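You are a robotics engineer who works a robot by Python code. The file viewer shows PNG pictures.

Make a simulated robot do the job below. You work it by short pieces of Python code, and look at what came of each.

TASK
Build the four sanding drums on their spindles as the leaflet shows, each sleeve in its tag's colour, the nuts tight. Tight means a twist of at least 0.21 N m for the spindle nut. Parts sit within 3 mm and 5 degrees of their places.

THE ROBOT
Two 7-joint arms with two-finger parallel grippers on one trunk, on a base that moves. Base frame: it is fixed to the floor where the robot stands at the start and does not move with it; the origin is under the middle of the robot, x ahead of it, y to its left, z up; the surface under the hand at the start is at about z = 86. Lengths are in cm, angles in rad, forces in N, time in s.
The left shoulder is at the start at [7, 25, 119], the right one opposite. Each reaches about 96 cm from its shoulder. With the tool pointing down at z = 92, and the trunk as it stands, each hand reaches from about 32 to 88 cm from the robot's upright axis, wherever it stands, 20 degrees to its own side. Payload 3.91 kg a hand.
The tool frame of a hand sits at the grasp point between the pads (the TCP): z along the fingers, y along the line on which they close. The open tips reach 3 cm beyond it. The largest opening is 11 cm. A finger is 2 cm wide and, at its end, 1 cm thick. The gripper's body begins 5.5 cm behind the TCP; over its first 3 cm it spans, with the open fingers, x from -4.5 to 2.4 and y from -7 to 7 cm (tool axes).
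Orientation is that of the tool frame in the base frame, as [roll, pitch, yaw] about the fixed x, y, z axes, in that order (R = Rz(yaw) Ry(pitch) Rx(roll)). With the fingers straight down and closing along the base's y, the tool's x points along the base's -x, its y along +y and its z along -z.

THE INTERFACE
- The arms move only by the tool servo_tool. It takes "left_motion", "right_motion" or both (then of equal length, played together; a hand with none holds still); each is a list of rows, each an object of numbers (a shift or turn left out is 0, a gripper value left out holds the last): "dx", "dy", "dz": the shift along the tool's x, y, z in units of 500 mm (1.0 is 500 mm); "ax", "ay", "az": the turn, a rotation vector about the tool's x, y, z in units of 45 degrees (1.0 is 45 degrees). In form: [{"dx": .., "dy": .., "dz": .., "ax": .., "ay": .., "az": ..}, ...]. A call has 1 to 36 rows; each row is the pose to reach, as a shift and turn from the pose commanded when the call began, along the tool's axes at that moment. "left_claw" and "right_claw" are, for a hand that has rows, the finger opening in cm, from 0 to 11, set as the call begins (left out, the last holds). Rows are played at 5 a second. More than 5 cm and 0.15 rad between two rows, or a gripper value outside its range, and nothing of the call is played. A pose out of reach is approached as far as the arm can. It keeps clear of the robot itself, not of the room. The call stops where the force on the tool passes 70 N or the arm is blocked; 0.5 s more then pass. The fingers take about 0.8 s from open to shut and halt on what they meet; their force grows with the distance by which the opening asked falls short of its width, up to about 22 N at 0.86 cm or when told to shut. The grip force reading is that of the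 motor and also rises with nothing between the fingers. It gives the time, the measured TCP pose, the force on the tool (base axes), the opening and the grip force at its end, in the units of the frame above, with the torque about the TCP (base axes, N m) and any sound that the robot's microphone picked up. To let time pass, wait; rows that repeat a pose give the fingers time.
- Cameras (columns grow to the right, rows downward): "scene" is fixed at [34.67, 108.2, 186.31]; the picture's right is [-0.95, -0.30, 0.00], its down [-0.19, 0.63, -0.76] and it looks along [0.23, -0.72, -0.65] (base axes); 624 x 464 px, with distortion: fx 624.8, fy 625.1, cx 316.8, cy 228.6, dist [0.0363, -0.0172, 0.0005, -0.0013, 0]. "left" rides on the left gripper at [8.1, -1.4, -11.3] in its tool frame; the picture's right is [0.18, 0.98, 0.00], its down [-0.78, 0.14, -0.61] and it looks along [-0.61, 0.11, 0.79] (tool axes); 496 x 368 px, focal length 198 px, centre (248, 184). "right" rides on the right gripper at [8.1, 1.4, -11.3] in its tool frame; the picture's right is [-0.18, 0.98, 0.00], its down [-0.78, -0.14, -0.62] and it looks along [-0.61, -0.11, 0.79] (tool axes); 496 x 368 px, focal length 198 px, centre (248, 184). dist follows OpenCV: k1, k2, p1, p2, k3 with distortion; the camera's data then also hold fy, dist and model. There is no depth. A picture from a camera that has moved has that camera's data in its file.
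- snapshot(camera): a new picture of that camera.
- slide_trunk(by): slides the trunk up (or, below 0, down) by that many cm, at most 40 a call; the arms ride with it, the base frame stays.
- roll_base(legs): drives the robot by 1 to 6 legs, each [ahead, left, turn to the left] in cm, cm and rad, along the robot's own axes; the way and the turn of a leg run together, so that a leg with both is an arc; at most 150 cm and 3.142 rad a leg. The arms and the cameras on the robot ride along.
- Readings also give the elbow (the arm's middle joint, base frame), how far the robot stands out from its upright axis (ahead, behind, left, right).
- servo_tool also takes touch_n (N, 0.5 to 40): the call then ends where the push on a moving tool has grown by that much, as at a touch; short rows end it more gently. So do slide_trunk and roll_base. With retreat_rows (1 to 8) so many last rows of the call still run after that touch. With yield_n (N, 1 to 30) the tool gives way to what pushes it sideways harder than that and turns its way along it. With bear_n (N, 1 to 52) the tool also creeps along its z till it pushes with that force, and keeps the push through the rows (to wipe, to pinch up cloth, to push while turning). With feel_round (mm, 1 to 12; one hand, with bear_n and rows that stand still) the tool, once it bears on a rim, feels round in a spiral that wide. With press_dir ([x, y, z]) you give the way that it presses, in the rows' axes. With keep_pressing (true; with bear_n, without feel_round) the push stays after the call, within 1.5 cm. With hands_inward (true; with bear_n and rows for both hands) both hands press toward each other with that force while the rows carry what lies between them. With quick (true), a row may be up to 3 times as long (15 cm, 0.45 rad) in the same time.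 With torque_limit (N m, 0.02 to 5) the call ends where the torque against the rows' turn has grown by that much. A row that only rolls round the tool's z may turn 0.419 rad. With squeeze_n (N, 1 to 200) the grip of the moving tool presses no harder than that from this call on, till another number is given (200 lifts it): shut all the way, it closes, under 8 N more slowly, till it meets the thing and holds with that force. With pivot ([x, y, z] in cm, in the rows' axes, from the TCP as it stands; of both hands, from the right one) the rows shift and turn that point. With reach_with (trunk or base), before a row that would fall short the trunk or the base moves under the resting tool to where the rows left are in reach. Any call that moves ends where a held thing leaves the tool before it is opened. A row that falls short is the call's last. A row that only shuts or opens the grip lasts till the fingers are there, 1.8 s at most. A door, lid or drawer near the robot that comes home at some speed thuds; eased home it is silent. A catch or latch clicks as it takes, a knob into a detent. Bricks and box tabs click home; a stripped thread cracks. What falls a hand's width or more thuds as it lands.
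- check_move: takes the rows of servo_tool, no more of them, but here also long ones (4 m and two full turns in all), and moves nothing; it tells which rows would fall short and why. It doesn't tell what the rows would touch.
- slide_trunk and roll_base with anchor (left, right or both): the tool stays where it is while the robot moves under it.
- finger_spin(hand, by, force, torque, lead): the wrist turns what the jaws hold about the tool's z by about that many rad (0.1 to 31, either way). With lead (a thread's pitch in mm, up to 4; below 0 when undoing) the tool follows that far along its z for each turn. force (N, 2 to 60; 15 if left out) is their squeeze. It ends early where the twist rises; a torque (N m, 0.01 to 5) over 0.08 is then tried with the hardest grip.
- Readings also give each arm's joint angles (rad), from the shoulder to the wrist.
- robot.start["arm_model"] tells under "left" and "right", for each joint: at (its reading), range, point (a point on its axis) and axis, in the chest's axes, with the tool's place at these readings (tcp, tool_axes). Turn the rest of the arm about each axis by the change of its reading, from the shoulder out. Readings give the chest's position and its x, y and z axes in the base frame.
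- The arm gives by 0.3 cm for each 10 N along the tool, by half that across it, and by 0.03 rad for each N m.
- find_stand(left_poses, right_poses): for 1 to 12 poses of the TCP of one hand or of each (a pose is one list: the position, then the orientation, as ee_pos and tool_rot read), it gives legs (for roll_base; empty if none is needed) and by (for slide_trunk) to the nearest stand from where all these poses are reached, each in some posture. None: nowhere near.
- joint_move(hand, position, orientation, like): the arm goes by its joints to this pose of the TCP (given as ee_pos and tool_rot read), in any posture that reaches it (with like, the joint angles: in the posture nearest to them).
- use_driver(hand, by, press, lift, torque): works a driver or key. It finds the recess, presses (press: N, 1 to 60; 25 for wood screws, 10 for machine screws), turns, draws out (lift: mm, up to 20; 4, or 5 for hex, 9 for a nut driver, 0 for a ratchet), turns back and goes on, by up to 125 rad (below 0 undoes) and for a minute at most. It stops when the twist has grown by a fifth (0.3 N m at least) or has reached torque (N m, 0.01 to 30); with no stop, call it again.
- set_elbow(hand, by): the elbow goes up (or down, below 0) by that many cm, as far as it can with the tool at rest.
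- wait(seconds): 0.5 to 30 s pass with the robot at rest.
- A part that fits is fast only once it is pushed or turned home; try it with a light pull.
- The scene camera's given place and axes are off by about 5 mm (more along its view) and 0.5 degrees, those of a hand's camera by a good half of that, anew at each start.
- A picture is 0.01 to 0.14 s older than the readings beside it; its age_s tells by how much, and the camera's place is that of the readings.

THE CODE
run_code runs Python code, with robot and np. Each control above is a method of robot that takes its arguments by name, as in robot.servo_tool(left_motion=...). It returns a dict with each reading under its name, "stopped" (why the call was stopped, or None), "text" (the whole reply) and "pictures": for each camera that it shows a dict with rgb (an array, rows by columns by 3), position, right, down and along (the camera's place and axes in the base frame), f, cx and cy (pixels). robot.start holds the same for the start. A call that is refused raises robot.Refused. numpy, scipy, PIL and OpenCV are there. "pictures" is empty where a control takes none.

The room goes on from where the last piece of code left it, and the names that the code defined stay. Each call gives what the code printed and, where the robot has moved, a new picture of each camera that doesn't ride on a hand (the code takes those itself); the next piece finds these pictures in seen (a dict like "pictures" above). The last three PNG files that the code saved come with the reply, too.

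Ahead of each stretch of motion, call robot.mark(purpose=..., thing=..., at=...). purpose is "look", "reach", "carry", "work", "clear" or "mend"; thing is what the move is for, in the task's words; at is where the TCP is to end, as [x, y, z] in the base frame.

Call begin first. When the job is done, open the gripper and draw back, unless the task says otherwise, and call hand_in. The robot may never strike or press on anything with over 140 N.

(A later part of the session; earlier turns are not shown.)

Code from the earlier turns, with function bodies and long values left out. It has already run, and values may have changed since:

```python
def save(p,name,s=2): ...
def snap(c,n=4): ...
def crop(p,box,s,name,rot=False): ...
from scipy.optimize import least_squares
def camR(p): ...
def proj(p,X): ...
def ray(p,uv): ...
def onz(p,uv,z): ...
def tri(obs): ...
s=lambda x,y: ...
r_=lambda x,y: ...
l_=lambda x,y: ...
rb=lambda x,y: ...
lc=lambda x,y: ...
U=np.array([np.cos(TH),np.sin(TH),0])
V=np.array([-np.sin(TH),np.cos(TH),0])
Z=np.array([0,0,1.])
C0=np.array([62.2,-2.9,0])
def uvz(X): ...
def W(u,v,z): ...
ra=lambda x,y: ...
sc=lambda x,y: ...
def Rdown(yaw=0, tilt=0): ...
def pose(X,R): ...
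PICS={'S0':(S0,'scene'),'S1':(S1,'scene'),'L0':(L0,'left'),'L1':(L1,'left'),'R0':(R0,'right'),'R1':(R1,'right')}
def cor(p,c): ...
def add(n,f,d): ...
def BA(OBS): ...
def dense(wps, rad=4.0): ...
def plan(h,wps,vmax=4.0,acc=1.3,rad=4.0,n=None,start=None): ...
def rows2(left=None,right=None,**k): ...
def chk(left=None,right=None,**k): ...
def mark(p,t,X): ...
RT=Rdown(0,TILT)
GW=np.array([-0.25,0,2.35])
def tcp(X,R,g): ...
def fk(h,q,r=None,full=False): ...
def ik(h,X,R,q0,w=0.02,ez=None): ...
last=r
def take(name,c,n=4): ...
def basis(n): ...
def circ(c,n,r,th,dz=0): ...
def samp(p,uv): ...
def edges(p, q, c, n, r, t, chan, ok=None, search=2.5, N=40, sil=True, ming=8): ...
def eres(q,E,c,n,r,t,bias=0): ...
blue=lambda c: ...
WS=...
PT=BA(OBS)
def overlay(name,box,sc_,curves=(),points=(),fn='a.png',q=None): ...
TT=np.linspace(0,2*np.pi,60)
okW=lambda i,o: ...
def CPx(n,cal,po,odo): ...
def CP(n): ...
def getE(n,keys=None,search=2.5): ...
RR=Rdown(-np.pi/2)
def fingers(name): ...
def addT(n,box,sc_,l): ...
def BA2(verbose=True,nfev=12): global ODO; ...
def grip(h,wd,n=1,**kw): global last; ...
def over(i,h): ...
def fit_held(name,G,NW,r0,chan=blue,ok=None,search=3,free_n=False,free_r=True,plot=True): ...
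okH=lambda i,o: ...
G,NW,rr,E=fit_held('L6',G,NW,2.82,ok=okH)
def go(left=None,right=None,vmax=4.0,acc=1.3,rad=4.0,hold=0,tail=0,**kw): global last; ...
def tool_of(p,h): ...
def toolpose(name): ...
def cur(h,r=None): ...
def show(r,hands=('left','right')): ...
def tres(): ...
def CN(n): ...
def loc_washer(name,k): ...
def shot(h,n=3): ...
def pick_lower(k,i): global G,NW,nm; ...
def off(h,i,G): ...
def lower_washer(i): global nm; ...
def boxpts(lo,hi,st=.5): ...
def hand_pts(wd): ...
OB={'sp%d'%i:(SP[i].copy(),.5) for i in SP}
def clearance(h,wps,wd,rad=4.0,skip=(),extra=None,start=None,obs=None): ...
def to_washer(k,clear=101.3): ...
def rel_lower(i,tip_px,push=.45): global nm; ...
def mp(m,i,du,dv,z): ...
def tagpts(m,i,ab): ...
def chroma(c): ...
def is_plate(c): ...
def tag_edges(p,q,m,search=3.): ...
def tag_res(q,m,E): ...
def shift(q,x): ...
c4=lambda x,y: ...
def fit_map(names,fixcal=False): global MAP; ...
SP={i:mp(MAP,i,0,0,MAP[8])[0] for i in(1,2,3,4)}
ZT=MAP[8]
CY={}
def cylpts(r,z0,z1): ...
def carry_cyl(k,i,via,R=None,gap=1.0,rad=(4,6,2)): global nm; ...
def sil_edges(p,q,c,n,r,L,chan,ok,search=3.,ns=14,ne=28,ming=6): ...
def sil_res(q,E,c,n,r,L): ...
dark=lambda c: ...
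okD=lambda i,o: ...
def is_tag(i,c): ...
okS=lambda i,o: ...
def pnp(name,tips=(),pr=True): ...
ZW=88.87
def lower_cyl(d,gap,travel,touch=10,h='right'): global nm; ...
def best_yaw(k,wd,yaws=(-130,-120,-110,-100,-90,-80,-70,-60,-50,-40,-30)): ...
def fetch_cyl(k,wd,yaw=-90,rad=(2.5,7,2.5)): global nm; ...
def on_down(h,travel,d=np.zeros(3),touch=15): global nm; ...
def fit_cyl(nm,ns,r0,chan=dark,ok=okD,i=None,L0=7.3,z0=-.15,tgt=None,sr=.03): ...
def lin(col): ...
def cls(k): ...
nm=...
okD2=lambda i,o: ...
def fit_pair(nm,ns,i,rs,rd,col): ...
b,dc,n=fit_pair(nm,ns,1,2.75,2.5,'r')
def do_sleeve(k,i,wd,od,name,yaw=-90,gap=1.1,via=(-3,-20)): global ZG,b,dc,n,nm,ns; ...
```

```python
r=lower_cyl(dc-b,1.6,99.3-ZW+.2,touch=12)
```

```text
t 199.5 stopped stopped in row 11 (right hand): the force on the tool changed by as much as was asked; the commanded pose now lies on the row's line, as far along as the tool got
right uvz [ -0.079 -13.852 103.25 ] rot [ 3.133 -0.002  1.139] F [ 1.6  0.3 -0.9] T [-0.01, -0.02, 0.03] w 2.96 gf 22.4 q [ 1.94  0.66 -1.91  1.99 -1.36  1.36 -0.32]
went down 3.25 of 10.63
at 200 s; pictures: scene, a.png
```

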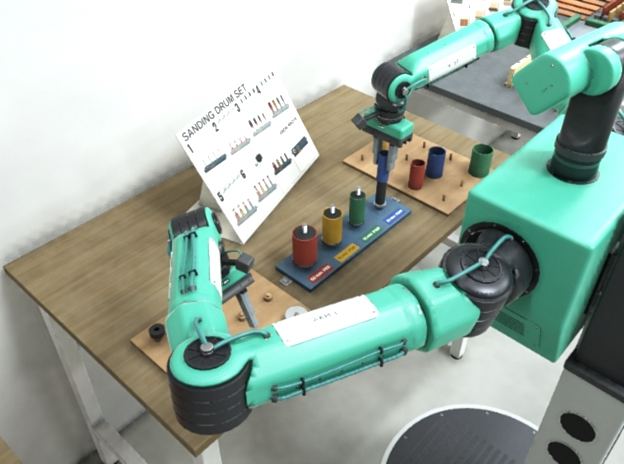

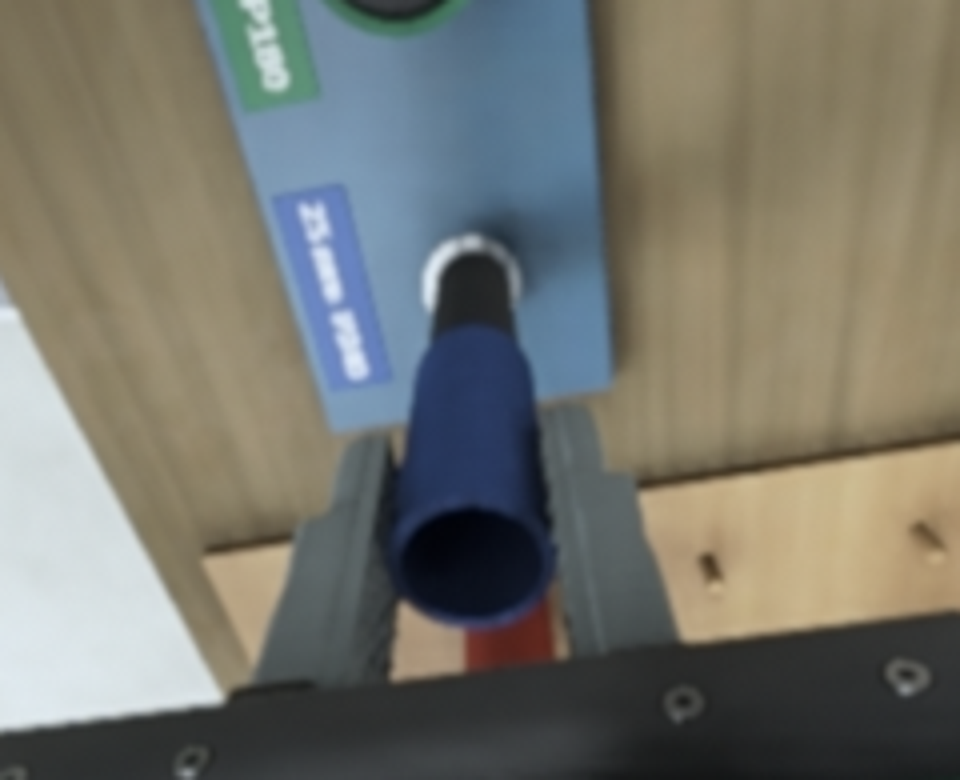

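```python
ns=shot('scene',6); b,dc,n=fit_pair(nm,ns,4,1.5,1.25,'b')
```

```text
R56 edges 49 {} shift [-0.219 -0.154 -0.21 ] rot [ 0.007  0.011 -0.009] r 0.5 res 0.12
sleeve [ 0.033  0.011 -0.374  0.001 -0.     1.474  7.304 -0.165 -0.165] 
drum [ 0.011 -0.01   1.24  -0.669 -0.193 89.123] cam [-0.012 -0.013  0.02 ] [73, 36, 49, 60] res 0.27
bottom [ -0.234 -13.963  96.131] offset to drum [ 0.029  0.038 -0.031] lean [-0.484 -0.206]
at 200 s; pictures: a.png
```

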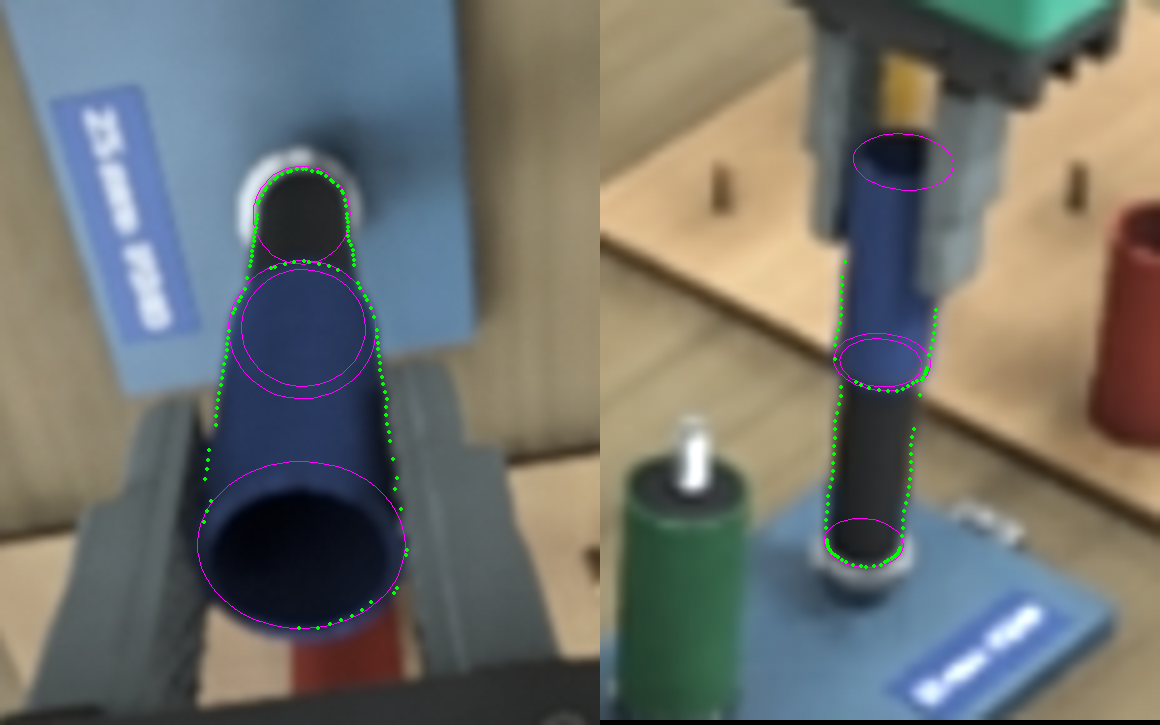

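```python
r=on_down('right',96.05-ZW+.35,.07*U+.02*V,touch=14)
```

```text
t 203.3 stopped None
right uvz [ -0.174 -13.837  95.908] rot [3.136 0.003 1.14 ] F [4.5 3.  4. ] T [0.02, -0.04, 0.0] w 2.95 gf 21.9 q [ 1.83  0.64 -1.98  1.98 -1.48  1.26 -0.28]
went down 7.34 of 7.53
at 203 s; pictures: scene, a.png
```

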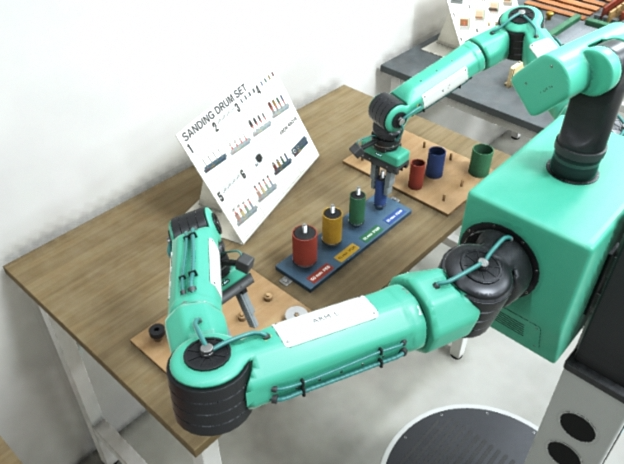

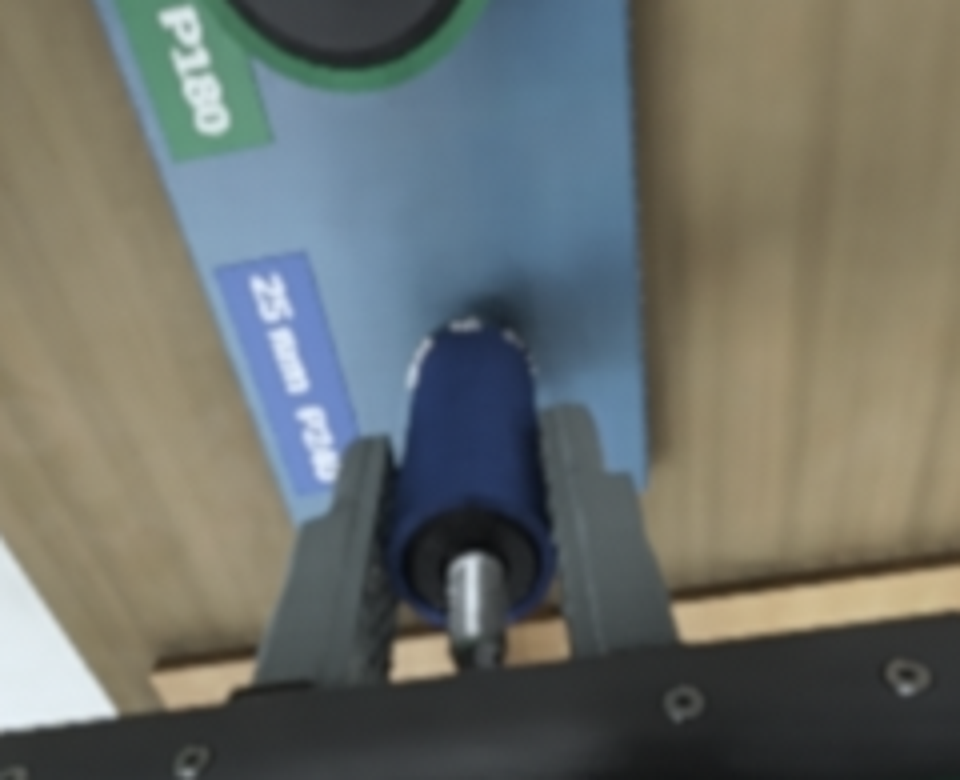

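```python
OB['on4']=(np.r_[SP[4][:2],96.4],1.5)
X,R=cur('right'); wr=[(np.r_[X[:2],104],R),(W(-3,-44,108),RR)]
w=WS['W50a']['c']-.28*Z; wl=[(tcp(w+2.5*Z,RT,GW),RT)]
chk(left=wl,right=wr,rad=2.5); clearance('right',wr,5,2.5)
mark('reach','50 mm upper washer',tcp(w,RT,GW))
go(left=wl,right=wr,rad=2.5,hold=2,left_claw=7.0,right_claw=5.0)
nm=shot('left'); overlay(nm,(60,20,440,240),3.5,[circ(w_['c'],w_['n'],w_['r'],TT) for w_ in WS.values()],q=CN(nm))
ns=shot('scene',8); crop(PICS[ns][0],(270,160,420,295),8,'b.png')
```

```text
every row is in reach
clearance {'sp4': 1.96, 'on4': 0.94}
t 208.3 stopped None
left uvz [-9.412 41.635 92.905] rot [ 3.136 -0.49   2.705] F [-0.2 -1.6  0.4] T [-0.02, 0.03, 0.02] w 6.99 gf 0.1 q [ 1.68  1.24 -1.94  1.91  1.81 -1.7   0.65]
right uvz [ -3.064 -44.174 107.596] rot [-3.141 -0.004  1.135] F [ 0.1  0.4 -0.3] T [-0.01, -0.01, -0.02] w 5.06 gf 0.1 q [ 2.09  1.35 -1.92  1.96 -1.41  1.66 -0.97]
at 208 s; pictures: scene, a.png, b.png
```

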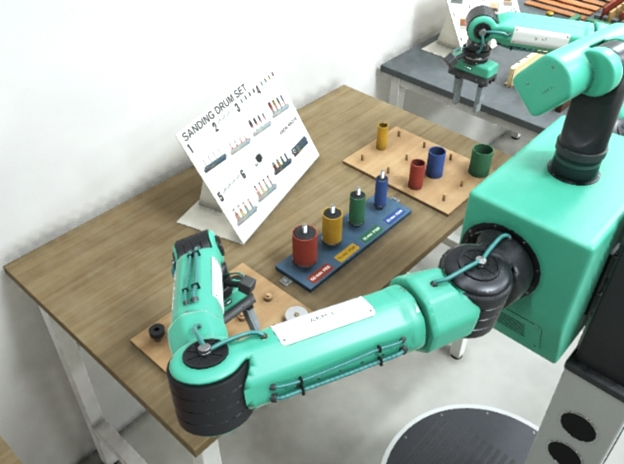

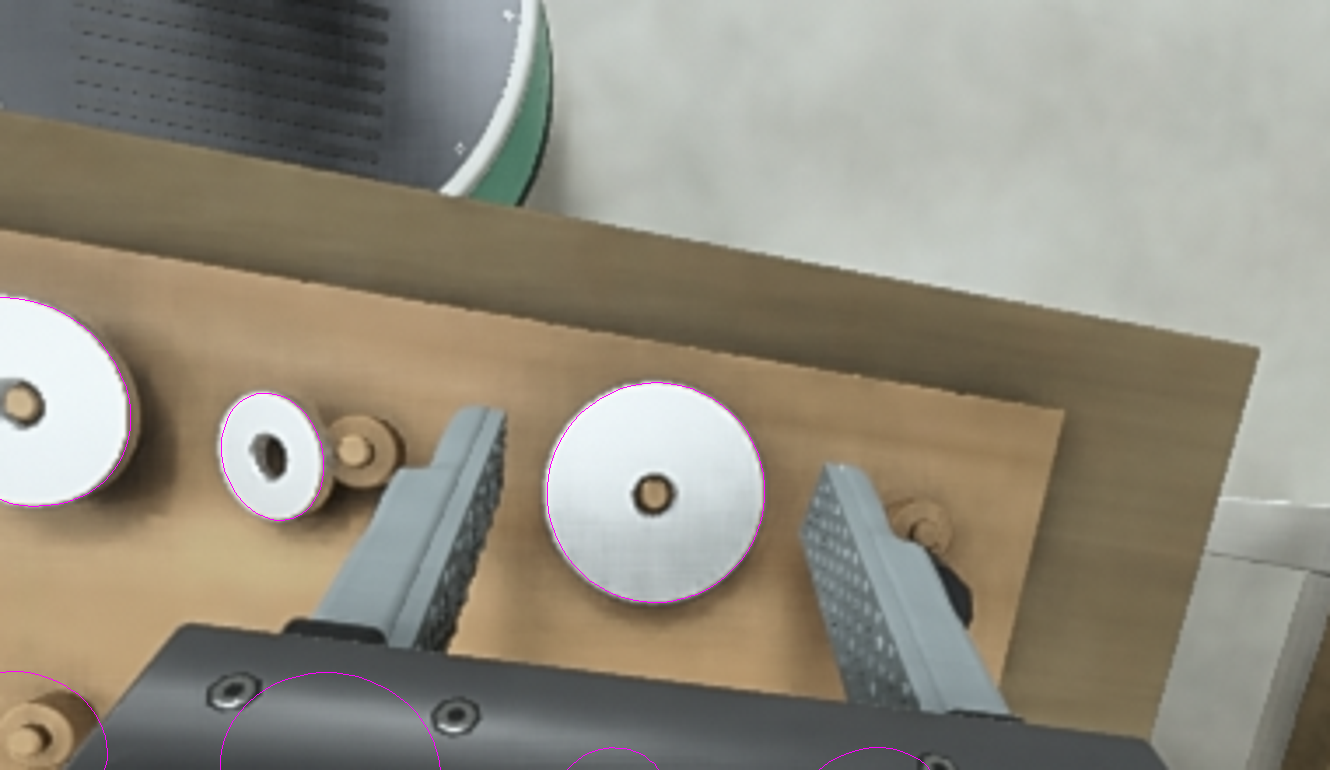

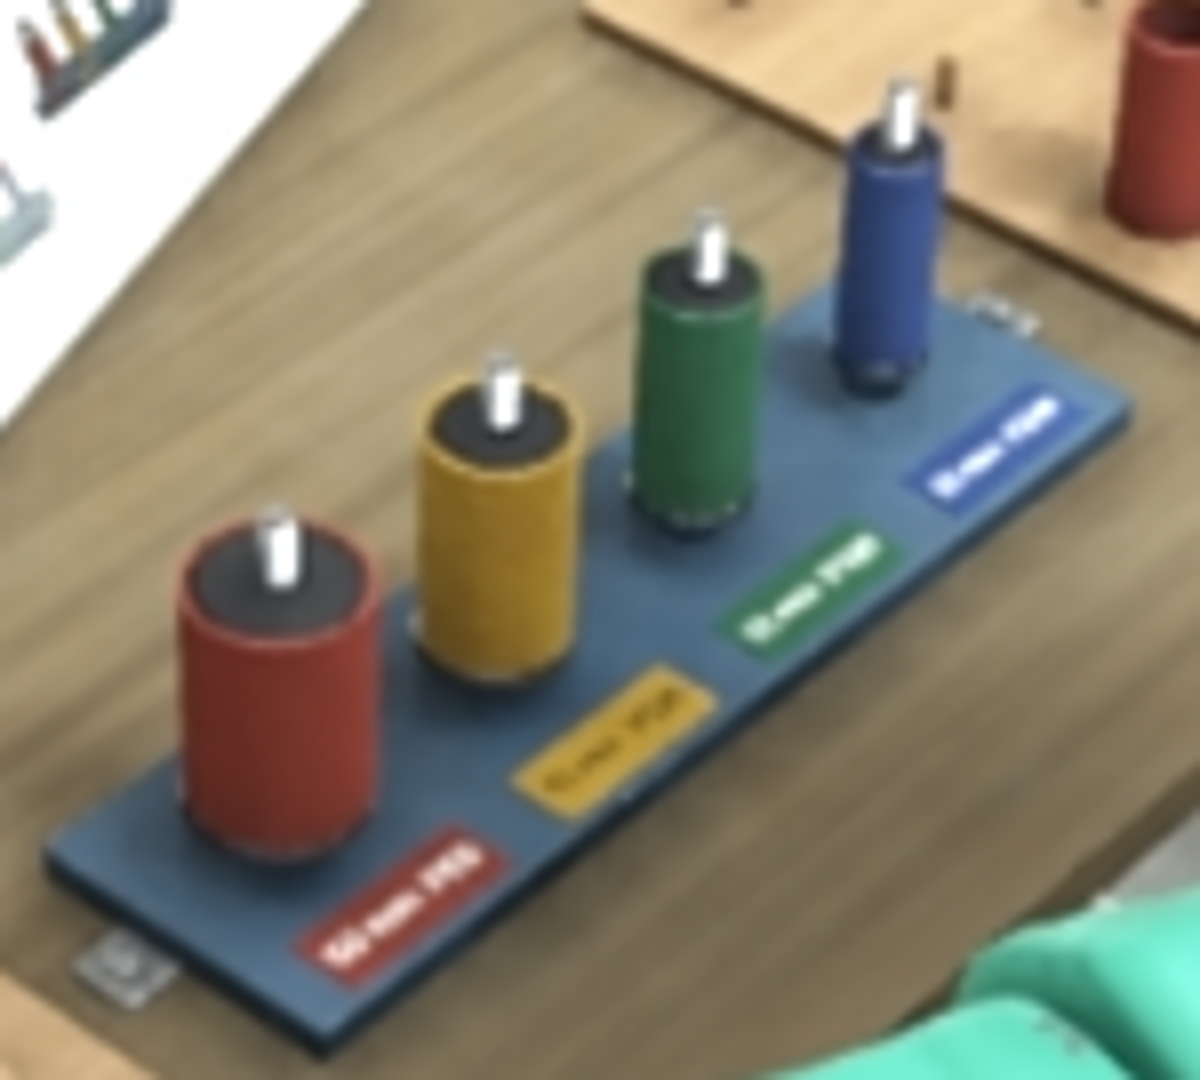

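```python
GU=np.array([-.2,0,2.5])
def hover_report(i,k):
    global G,NW,nm,DD
    nm=shot('left'); G,NW,rr,E=fit_held(nm,G,NW,WS[k]['r'],ok=okH); X,R=toolpose(nm)
    q,xs,_=pnp(nm); c=X+xs[:3]+R@G; DD=SP[i]-c
    print('G',G,'washer',uvz(c),'offset',uvz(C0+DD),'lean',np.degrees(uvz(C0+R@NW)[:2]))
    u0=proj(q,c)[0].astype(int)
    overlay(nm,(u0[0]-45,u0[1]-40,u0[0]+45,u0[1]+40),10,[circ(c,R@NW,rr,TT),circ(c,R@NW,.6,TT),circ(SP[i],Z,.4,TT)],q=q); print('box',u0-[45,40])
def pick_upper(k,i,name):
    global G,NW,nm
    nm=shot('left'); c=loc_washer(nm,k); w=c-0.28*Z
    go(left=[(tcp(w,RT,GU),RT)],vmax=1.5,acc=.7)
    r=grip('left',0)
    if abs(r['left_grip_width']-2*WS[k]['r']+.13)>.2: print('BAD GRIP'); return
    X,R=cur('left'); G=R.T@(c-X); G[1]=0; NW=R.T@Z
    mark('carry',name,tcp(np.r_[SP[i][:2],97],R,G))
    wp=[(X+5*Z,R),(tcp(over(1,3.6)+8*V-2*U,R,G),R),(tcp(over(i,3.4),R,G),R),(tcp(over(i,1.6),R,G),R)]
    if clearance('left',wp,2*WS[k]['r'],[3,5,2])<.5: print('NOT MOVED'); return
    go(left=wp,rad=[3,5,2]); hover_report(i,k)
pick_upper('W50a',1,'50 mm upper washer')
```

```text
held: shift [ 0.009 -0.056] d 5.633 tilt deg [-0.002  0.001] n 72 med res 0.05725948493736626
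t 209.4 stopped None
left uvz [-9.399 41.9   90.154] rot [-3.14  -0.485  2.704] F [ 0.2 -0.8 -0.2] T [0.0, 0.01, -0.01] w 6.99 gf 0.1 q [ 1.63  1.23 -1.95  1.88  1.78 -1.65  0.63]
t 211.0 stopped None
left uvz [-9.405 41.82  90.199] rot [-3.139 -0.488  2.702] F [ 0.4 -1.6  2.5] T [-0.06, 0.02, -0.01] w 5.5 gf 21.8 q [ 1.63  1.23 -1.95  1.88  1.78 -1.65  0.62]
clearance {'sp1': 2.26, 'on1': 2.78}
t 214.5 stopped None
left uvz [  0.741  13.882 102.279] rot [-3.14  -0.488  2.705] F [0.7 0.3 0.3] T [-0.01, -0.01, -0.02] w 5.5 gf 21.7 q [ 1.73  0.57 -1.78  1.65  2.12 -1.68  1.04]
held: shift [-0.058  0.026] d 5.605 tilt deg [-0.002  0.002] n 72 med res 0.08036465626012657
L62 edges 125 {} shift [0.131 0.021 0.012] rot [-0.025 -0.007 -0.05 ] r 0.5 res 0.06
G [-0.081  0.026  2.143] washer [ -0.06   13.926 100.36 ] offset [-0.184 -0.272 -1.592] lean [ 0.013 -0.029]
box [204 123]
at 215 s; pictures: scene, a.png
```

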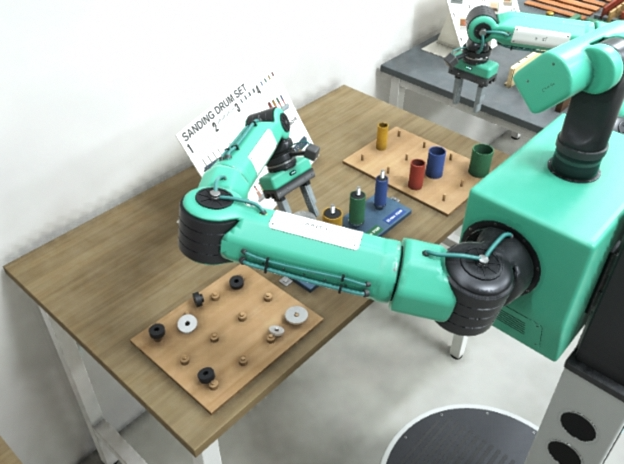

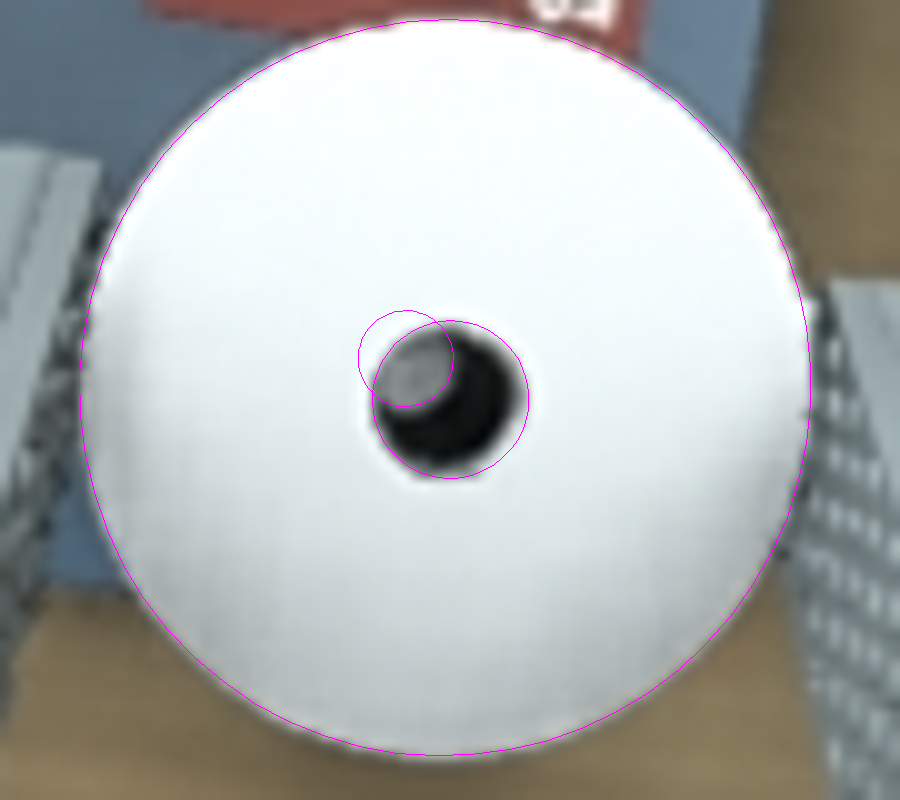

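```python
def lower_upper(i,touch=8,Rn=None):
    global nm
    X,R=cur('left'); zt=ZT-DD[2]; d=np.r_[DD[:2],0]
    r=go(left=[(X+d+Z*(ZT+.8-zt),R),(X+d+Z*(96.97-.08-zt),R)],vmax=.45,acc=.25,rad=.15,touch_n=touch)
    nm=shot('left',2); q,xs,_=pnp(nm); X,R=toolpose(nm); print('washer top',uvz(X+xs[:3]+R@G)); crop(PICS[nm][0],(100,80,400,250),4,'a.png')
lower_upper(1)
```

```text
t 217.2 stopped stopped in row 10 (left hand): the force on the tool changed by as much as was asked; the commanded pose now lies on the row's line, as far along as the tool got
left uvz [ 0.583 13.656 99.102] rot [-3.139 -0.486  2.703] F [ 2.2  1.6 -1. ] T [0.01, -0.05, 0.01] w 5.5 gf 21.8 q [ 1.7   0.56 -1.81  1.65  2.09 -1.63  1.04]
L63 edges 113 {} shift [ 0.058 -0.037  0.014] rot [ 0.006 -0.014  0.001] r 0.5 res 0.06
washer top [-0.287 13.642 97.184]
at 217 s; pictures: scene, a.png
```

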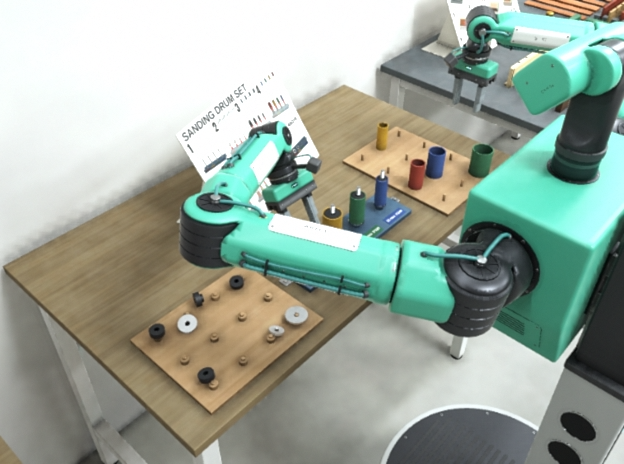

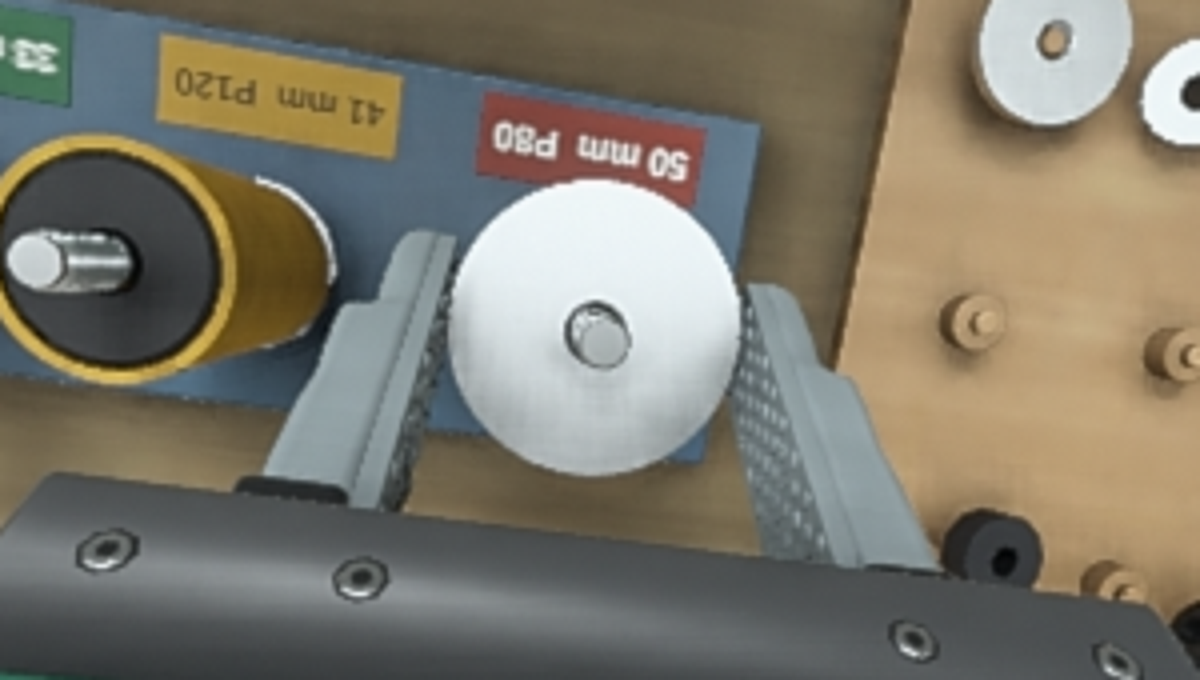

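```python
q,xs,_=pnp(nm); p=PICS[nm][0]
def fit_ring(p,q,c,r0,chan,ok,search=3,free=(1,1,1,1)):
    x=np.r_[c,r0]; x0=x.copy()
    for se in(search,2,1.5):
        E=edges(p,q,x[:3],Z,x[3],0,chan,ok,se,N=72,sil=False,ming=5)
        so=least_squares(lambda x:np.r_[eres(q,E,x[:3],Z,x[3],0)/.25,(x-x0)/free],x,loss='cauchy'); x=so.x
    print('ring',uvz(x[:3]),'d %.3f'%(2*x[3]),len(E),np.median(abs(so.fun)).round(2)); return x
yel=lambda c:(c[...,0]+c[...,1])/2-c[...,2]
for z0 in (96.4,):
    fit_ring(p,q,np.r_[SP[2][:2],z0],2.1,lambda c:-yel(c),lambda i,o:yel(o)>60 and yel(i)<30,free=(.05,.05,1,1))
crop(p,(95,100,200,190),11,'a.png')
```

```text
L63 edges 113 {} shift [ 0.058 -0.037  0.014] rot [ 0.006 -0.014  0.001] r 0.5 res 0.06
ring [-0.214  4.467 96.487] d 4.034 72 0.17
at 217 s; pictures: a.png
```

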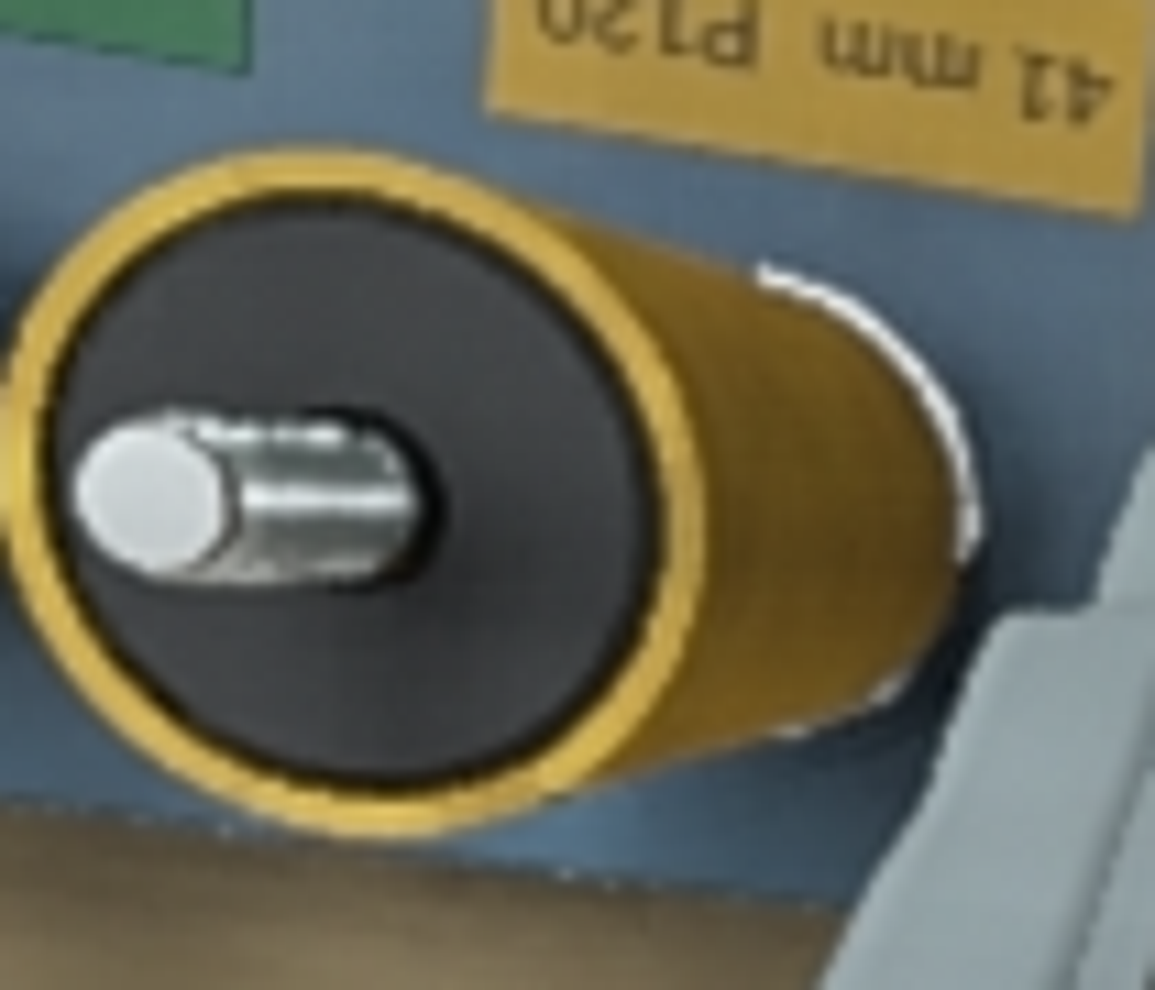

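```python
for i in(1,2,3,4): OB['on%d'%i]=(np.r_[SP[i][:2],97.1 if i==1 else 96.5],OB['on%d'%i][1]+.05)
for a,u_ in enumerate((-10.25,-1.78,6.7)):
    for b_,v_ in enumerate((26.85,34.35,41.85,49.35)): OB['peg%d%d'%(a,b_)]=(W(u_,v_,88.2),.85)
for k in('N1','N2','N3'): OB[k]=(PT[k]+.4*Z,1.4)
OB['N4']=(W(9,37.8,89.3),1.6)
for k in('W40a','W32b','W25b'): OB[k]=(np.r_[WS[k]['c'][:2],88.4],WS[k]['r']); print(k,uvz(WS[k]['c']),uvz(C0+WS[k]['n']))
print({k:uvz(PT[k]) for k in('N1','N2','N3','pegN1','pegN4','pegW25')})
RU=Rdown(np.radians(-44),np.radians(17)); GU=np.array([-.15,0,2.5])
X,R=cur('left'); w=WS['W40a']['c']-.28*Z
wp=[(X+4.5*Z,R),(tcp(W(-7,24,101),RU,GU),RU),(tcp(w+7*Z,RU,GU),RU),(tcp(w+2.5*Z,RU,GU),RU)]; rad=[2,4,2]
chk(left=wp,rad=rad); c1=clearance('left',wp,6.4,rad)
clearance('left',[(tcp(w,RU,GU),RU)],6.4,start=wp[-1])
if c1>.25:
    mark('reach','41 mm upper washer',tcp(w,RU,GU))
    go(left=wp,rad=rad,hold=2,left_claw=6.4)
    nm=shot('left'); overlay(nm,(20,20,480,240),3,[circ(WS[k]['c'],WS[k]['n'],WS[k]['r'],TT) for k in('W40a','W25b')],q=CN(nm))
```

```text
W40a [-10.253  26.834  88.273] [0.    0.002 1.   ]
W32b [ 4.774 43.383 87.833] [-0.211  0.206  0.956]
W25b [-9.813 32.188 87.795] [ 0.072 -0.354  0.932]
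{'N1': array([-8.147, 49.163, 88.716]), 'N2': array([ 6.61 , 49.252, 89.558]), 'N3': array([ 5.713, 28.989, 88.681]), 'pegN1': array([-10.406,  49.29 ,  88.1  ]), 'pegN4': array([ 6.532, 34.341, 87.942]), 'pegW25': array([-10.334,  34.264,  87.954])}
every row is in reach
clearance {'sp1': 2.18, 'on1': 0.4, 'on2': 2.64, 'peg00': 2.87, 'W40a': 1.64, 'W25b': 2.04}
clearance {'peg00': 2.34, 'W40a': 0.84, 'W25b': 0.6}
t 220.8 stopped None
left uvz [-9.61  26.426 92.941] rot [-3.14  -0.297  1.942] F [ 0.   0.1 -0.5] T [0.01, 0.02, -0.02] w 6.41 gf 0.1 q [ 1.66  0.93 -1.88  2.17  1.61 -1.61  0.46]
at 221 s; pictures: scene, a.png
```

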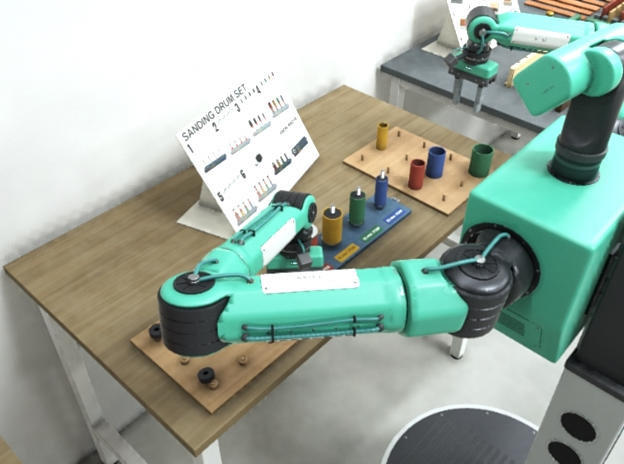

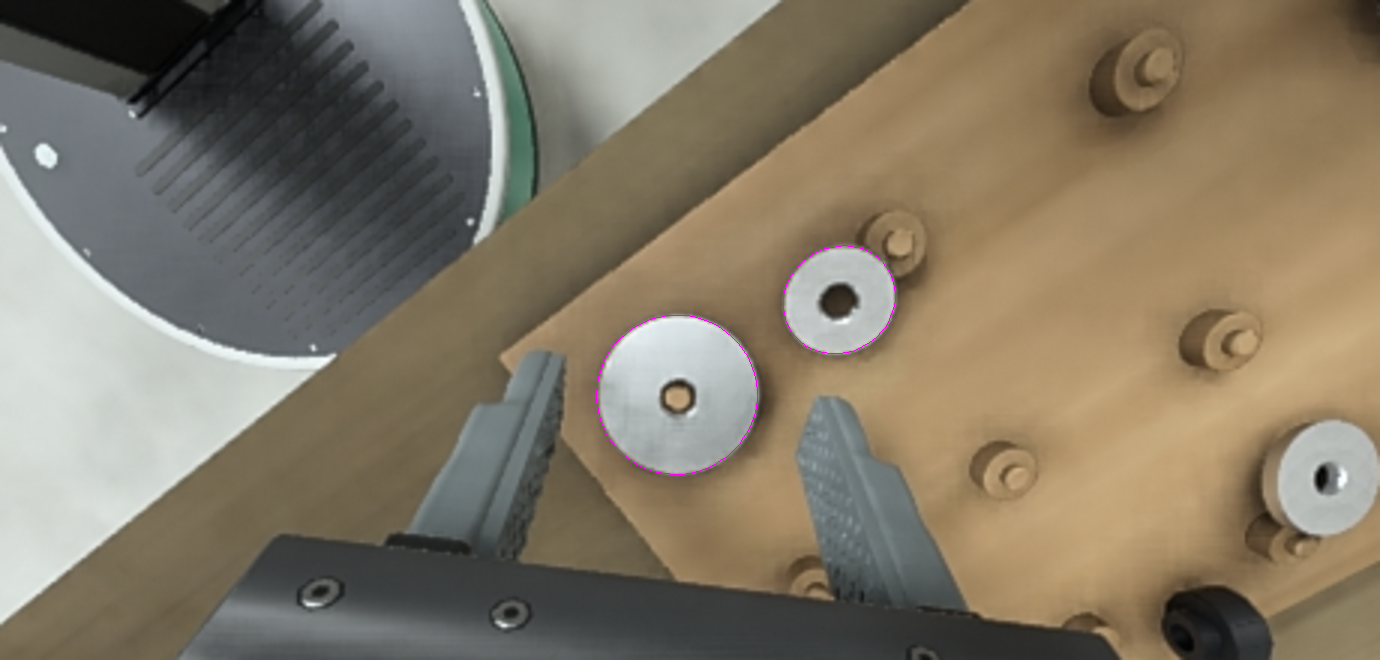

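```python
LN4=[nm]
def pick_upper(k,i,name,Rg,g,Rp=None,via=None):
    global G,NW,nm
    nm=shot('left'); c=loc_washer(nm,k); w=c-0.28*WS[k]['n']
    go(left=[(tcp(w,Rg,g),Rg)],vmax=1.2,acc=.6)
    r=grip('left',0); OB.pop(k,None)
    if abs(r['left_grip_width']-2*WS[k]['r']+.13)>.2: print('BAD GRIP'); return
    X,R=cur('left'); G=R.T@(c-X); G[1]=0; NW=R.T@WS[k]['n']; Rp=R if Rp is None else Rp
    mark('carry',name,tcp(np.r_[SP[i][:2],97],Rp,G))
    wp=[(X+6*Z,R),(tcp(over(1,3.8)+8*V-2*U,Rp,G),Rp),(tcp(over(i,3.4),Rp,G),Rp),(tcp(over(i,1.6),Rp,G),Rp)]
    chk(left=wp,rad=[3,5,2])
    if clearance('left',wp,2*WS[k]['r'],[3,5,2],skip=[p for p in OB if p[0]=='p'])<.5: print('NOT MOVED'); return
    go(left=wp,rad=[3,5,2]); hover_report(i,k)
pick_upper('W40a',2,'41 mm upper washer',RU,GU)
```

```text
held: shift [0.036 0.043] d 4.671 tilt deg [-0.001  0.   ] n 72 med res 0.07207656681905304
t 222.4 stopped None
left uvz [-10.174  26.261  90.533] rot [-3.14  -0.297  1.931] F [-0.4  0.1 -0.3] T [0.0, 0.0, -0.01] w 6.41 gf 0.1 q [ 1.61  0.92 -1.9   2.16  1.55 -1.57  0.46]
t 223.4 stopped None
left uvz [-10.009  26.22   90.548] rot [ 3.133 -0.299  1.935] F [3.6 2.5 2.2] T [0.01, -0.08, -0.03] w 4.46 gf 21.8 q [ 1.61  0.92 -1.9   2.16  1.55 -1.58  0.47]
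every row is in reach
clearance {'sp1': 2.81, 'sp2': 2.01, 'on2': 2.97, 'W25b': 0.86}
t 225.4 stopped stopped in row 8 (left hand): the held thing left the tool; the commanded pose is now the measured one
left uvz [ -2.919  21.209 103.705] rot [ 3.14  -0.295  1.933] F [0.2 0.8 1.1] T [0.01, -0.02, 0.0] w 0.0 gf 17.1 q [ 1.8   0.74 -1.76  1.95  1.83 -1.75  0.42]
numpy/_core/fromnumeric.py:3860: RuntimeWarning: Mean of empty slice.
  return _methods._mean(a, axis=axis, dtype=dtype,
numpy/_core/_methods.py:144: RuntimeWarning: invalid value encountered in scalar divide
  ret = ret.dtype.type(ret / rcount)
held: shift [0. 0.] d 4.718 tilt deg [0. 0.] n 0 med res nan
L66 edges 79 {} shift [ 0.029 -0.001 -0.   ] rot [ 0.009 -0.009  0.018] r 0.5 res 0.06
G [-0.089 -0.     2.355] washer [ -3.317  21.63  101.425] offset [  3.083 -17.166  -2.657] lean [0.113 0.521]
box [203 121]
at 225 s; pictures: scene, a.png
```

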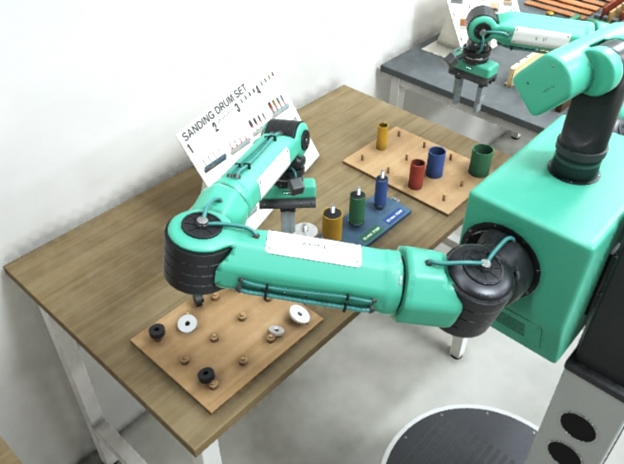

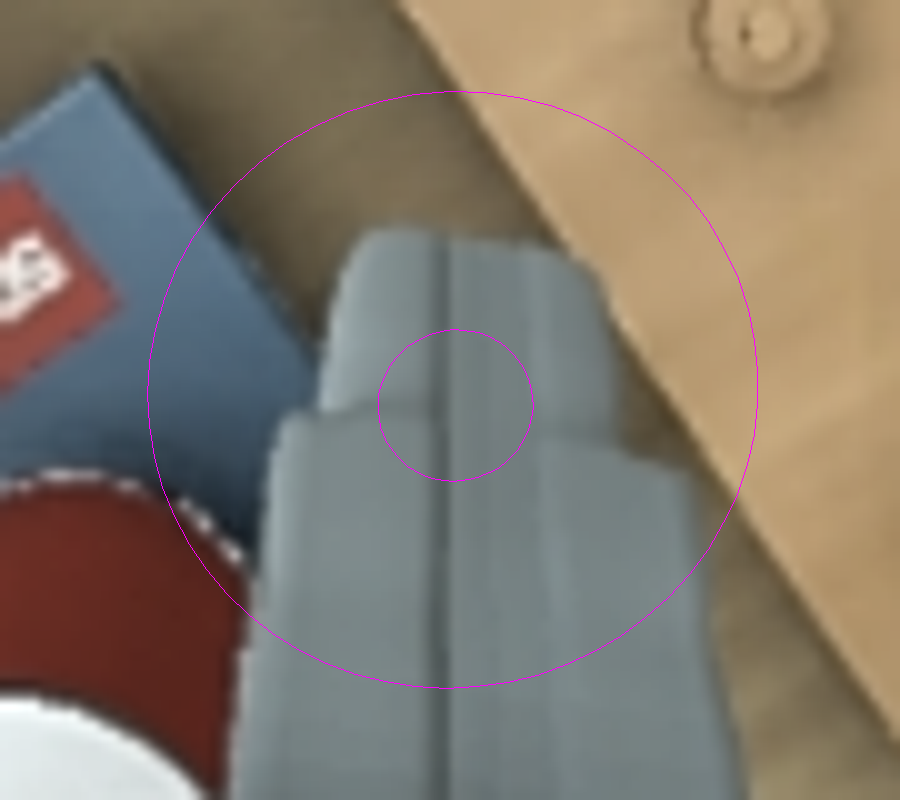

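```python
print(last['text'][-400:])
save(PICS[nm][0],'a.png',3); ns=shot('scene',8); crop(PICS[ns][0],(170,270,340,400),8,'b.png')
```

```text
rn about the tool's z of: [3.316, -2.618]
trunk travel left (down, up): [-62.1, 31.9]
robot x, y, heading: [14.88, 18.78, -0.436]
stands out: [58.7, 29.0, 58.2, 71.1]
chest position: [15.49, 18.92, 118.59]
chest axes: [[0.9073, -0.4205, -0.0026], [0.4205, 0.9073, -0.0007], [0.0026, -0.0005, 1.0]]
stopped in row 8 (left hand): the held thing left the tool; the commanded pose is now the measured one
at 225 s; pictures: a.png, b.png
```

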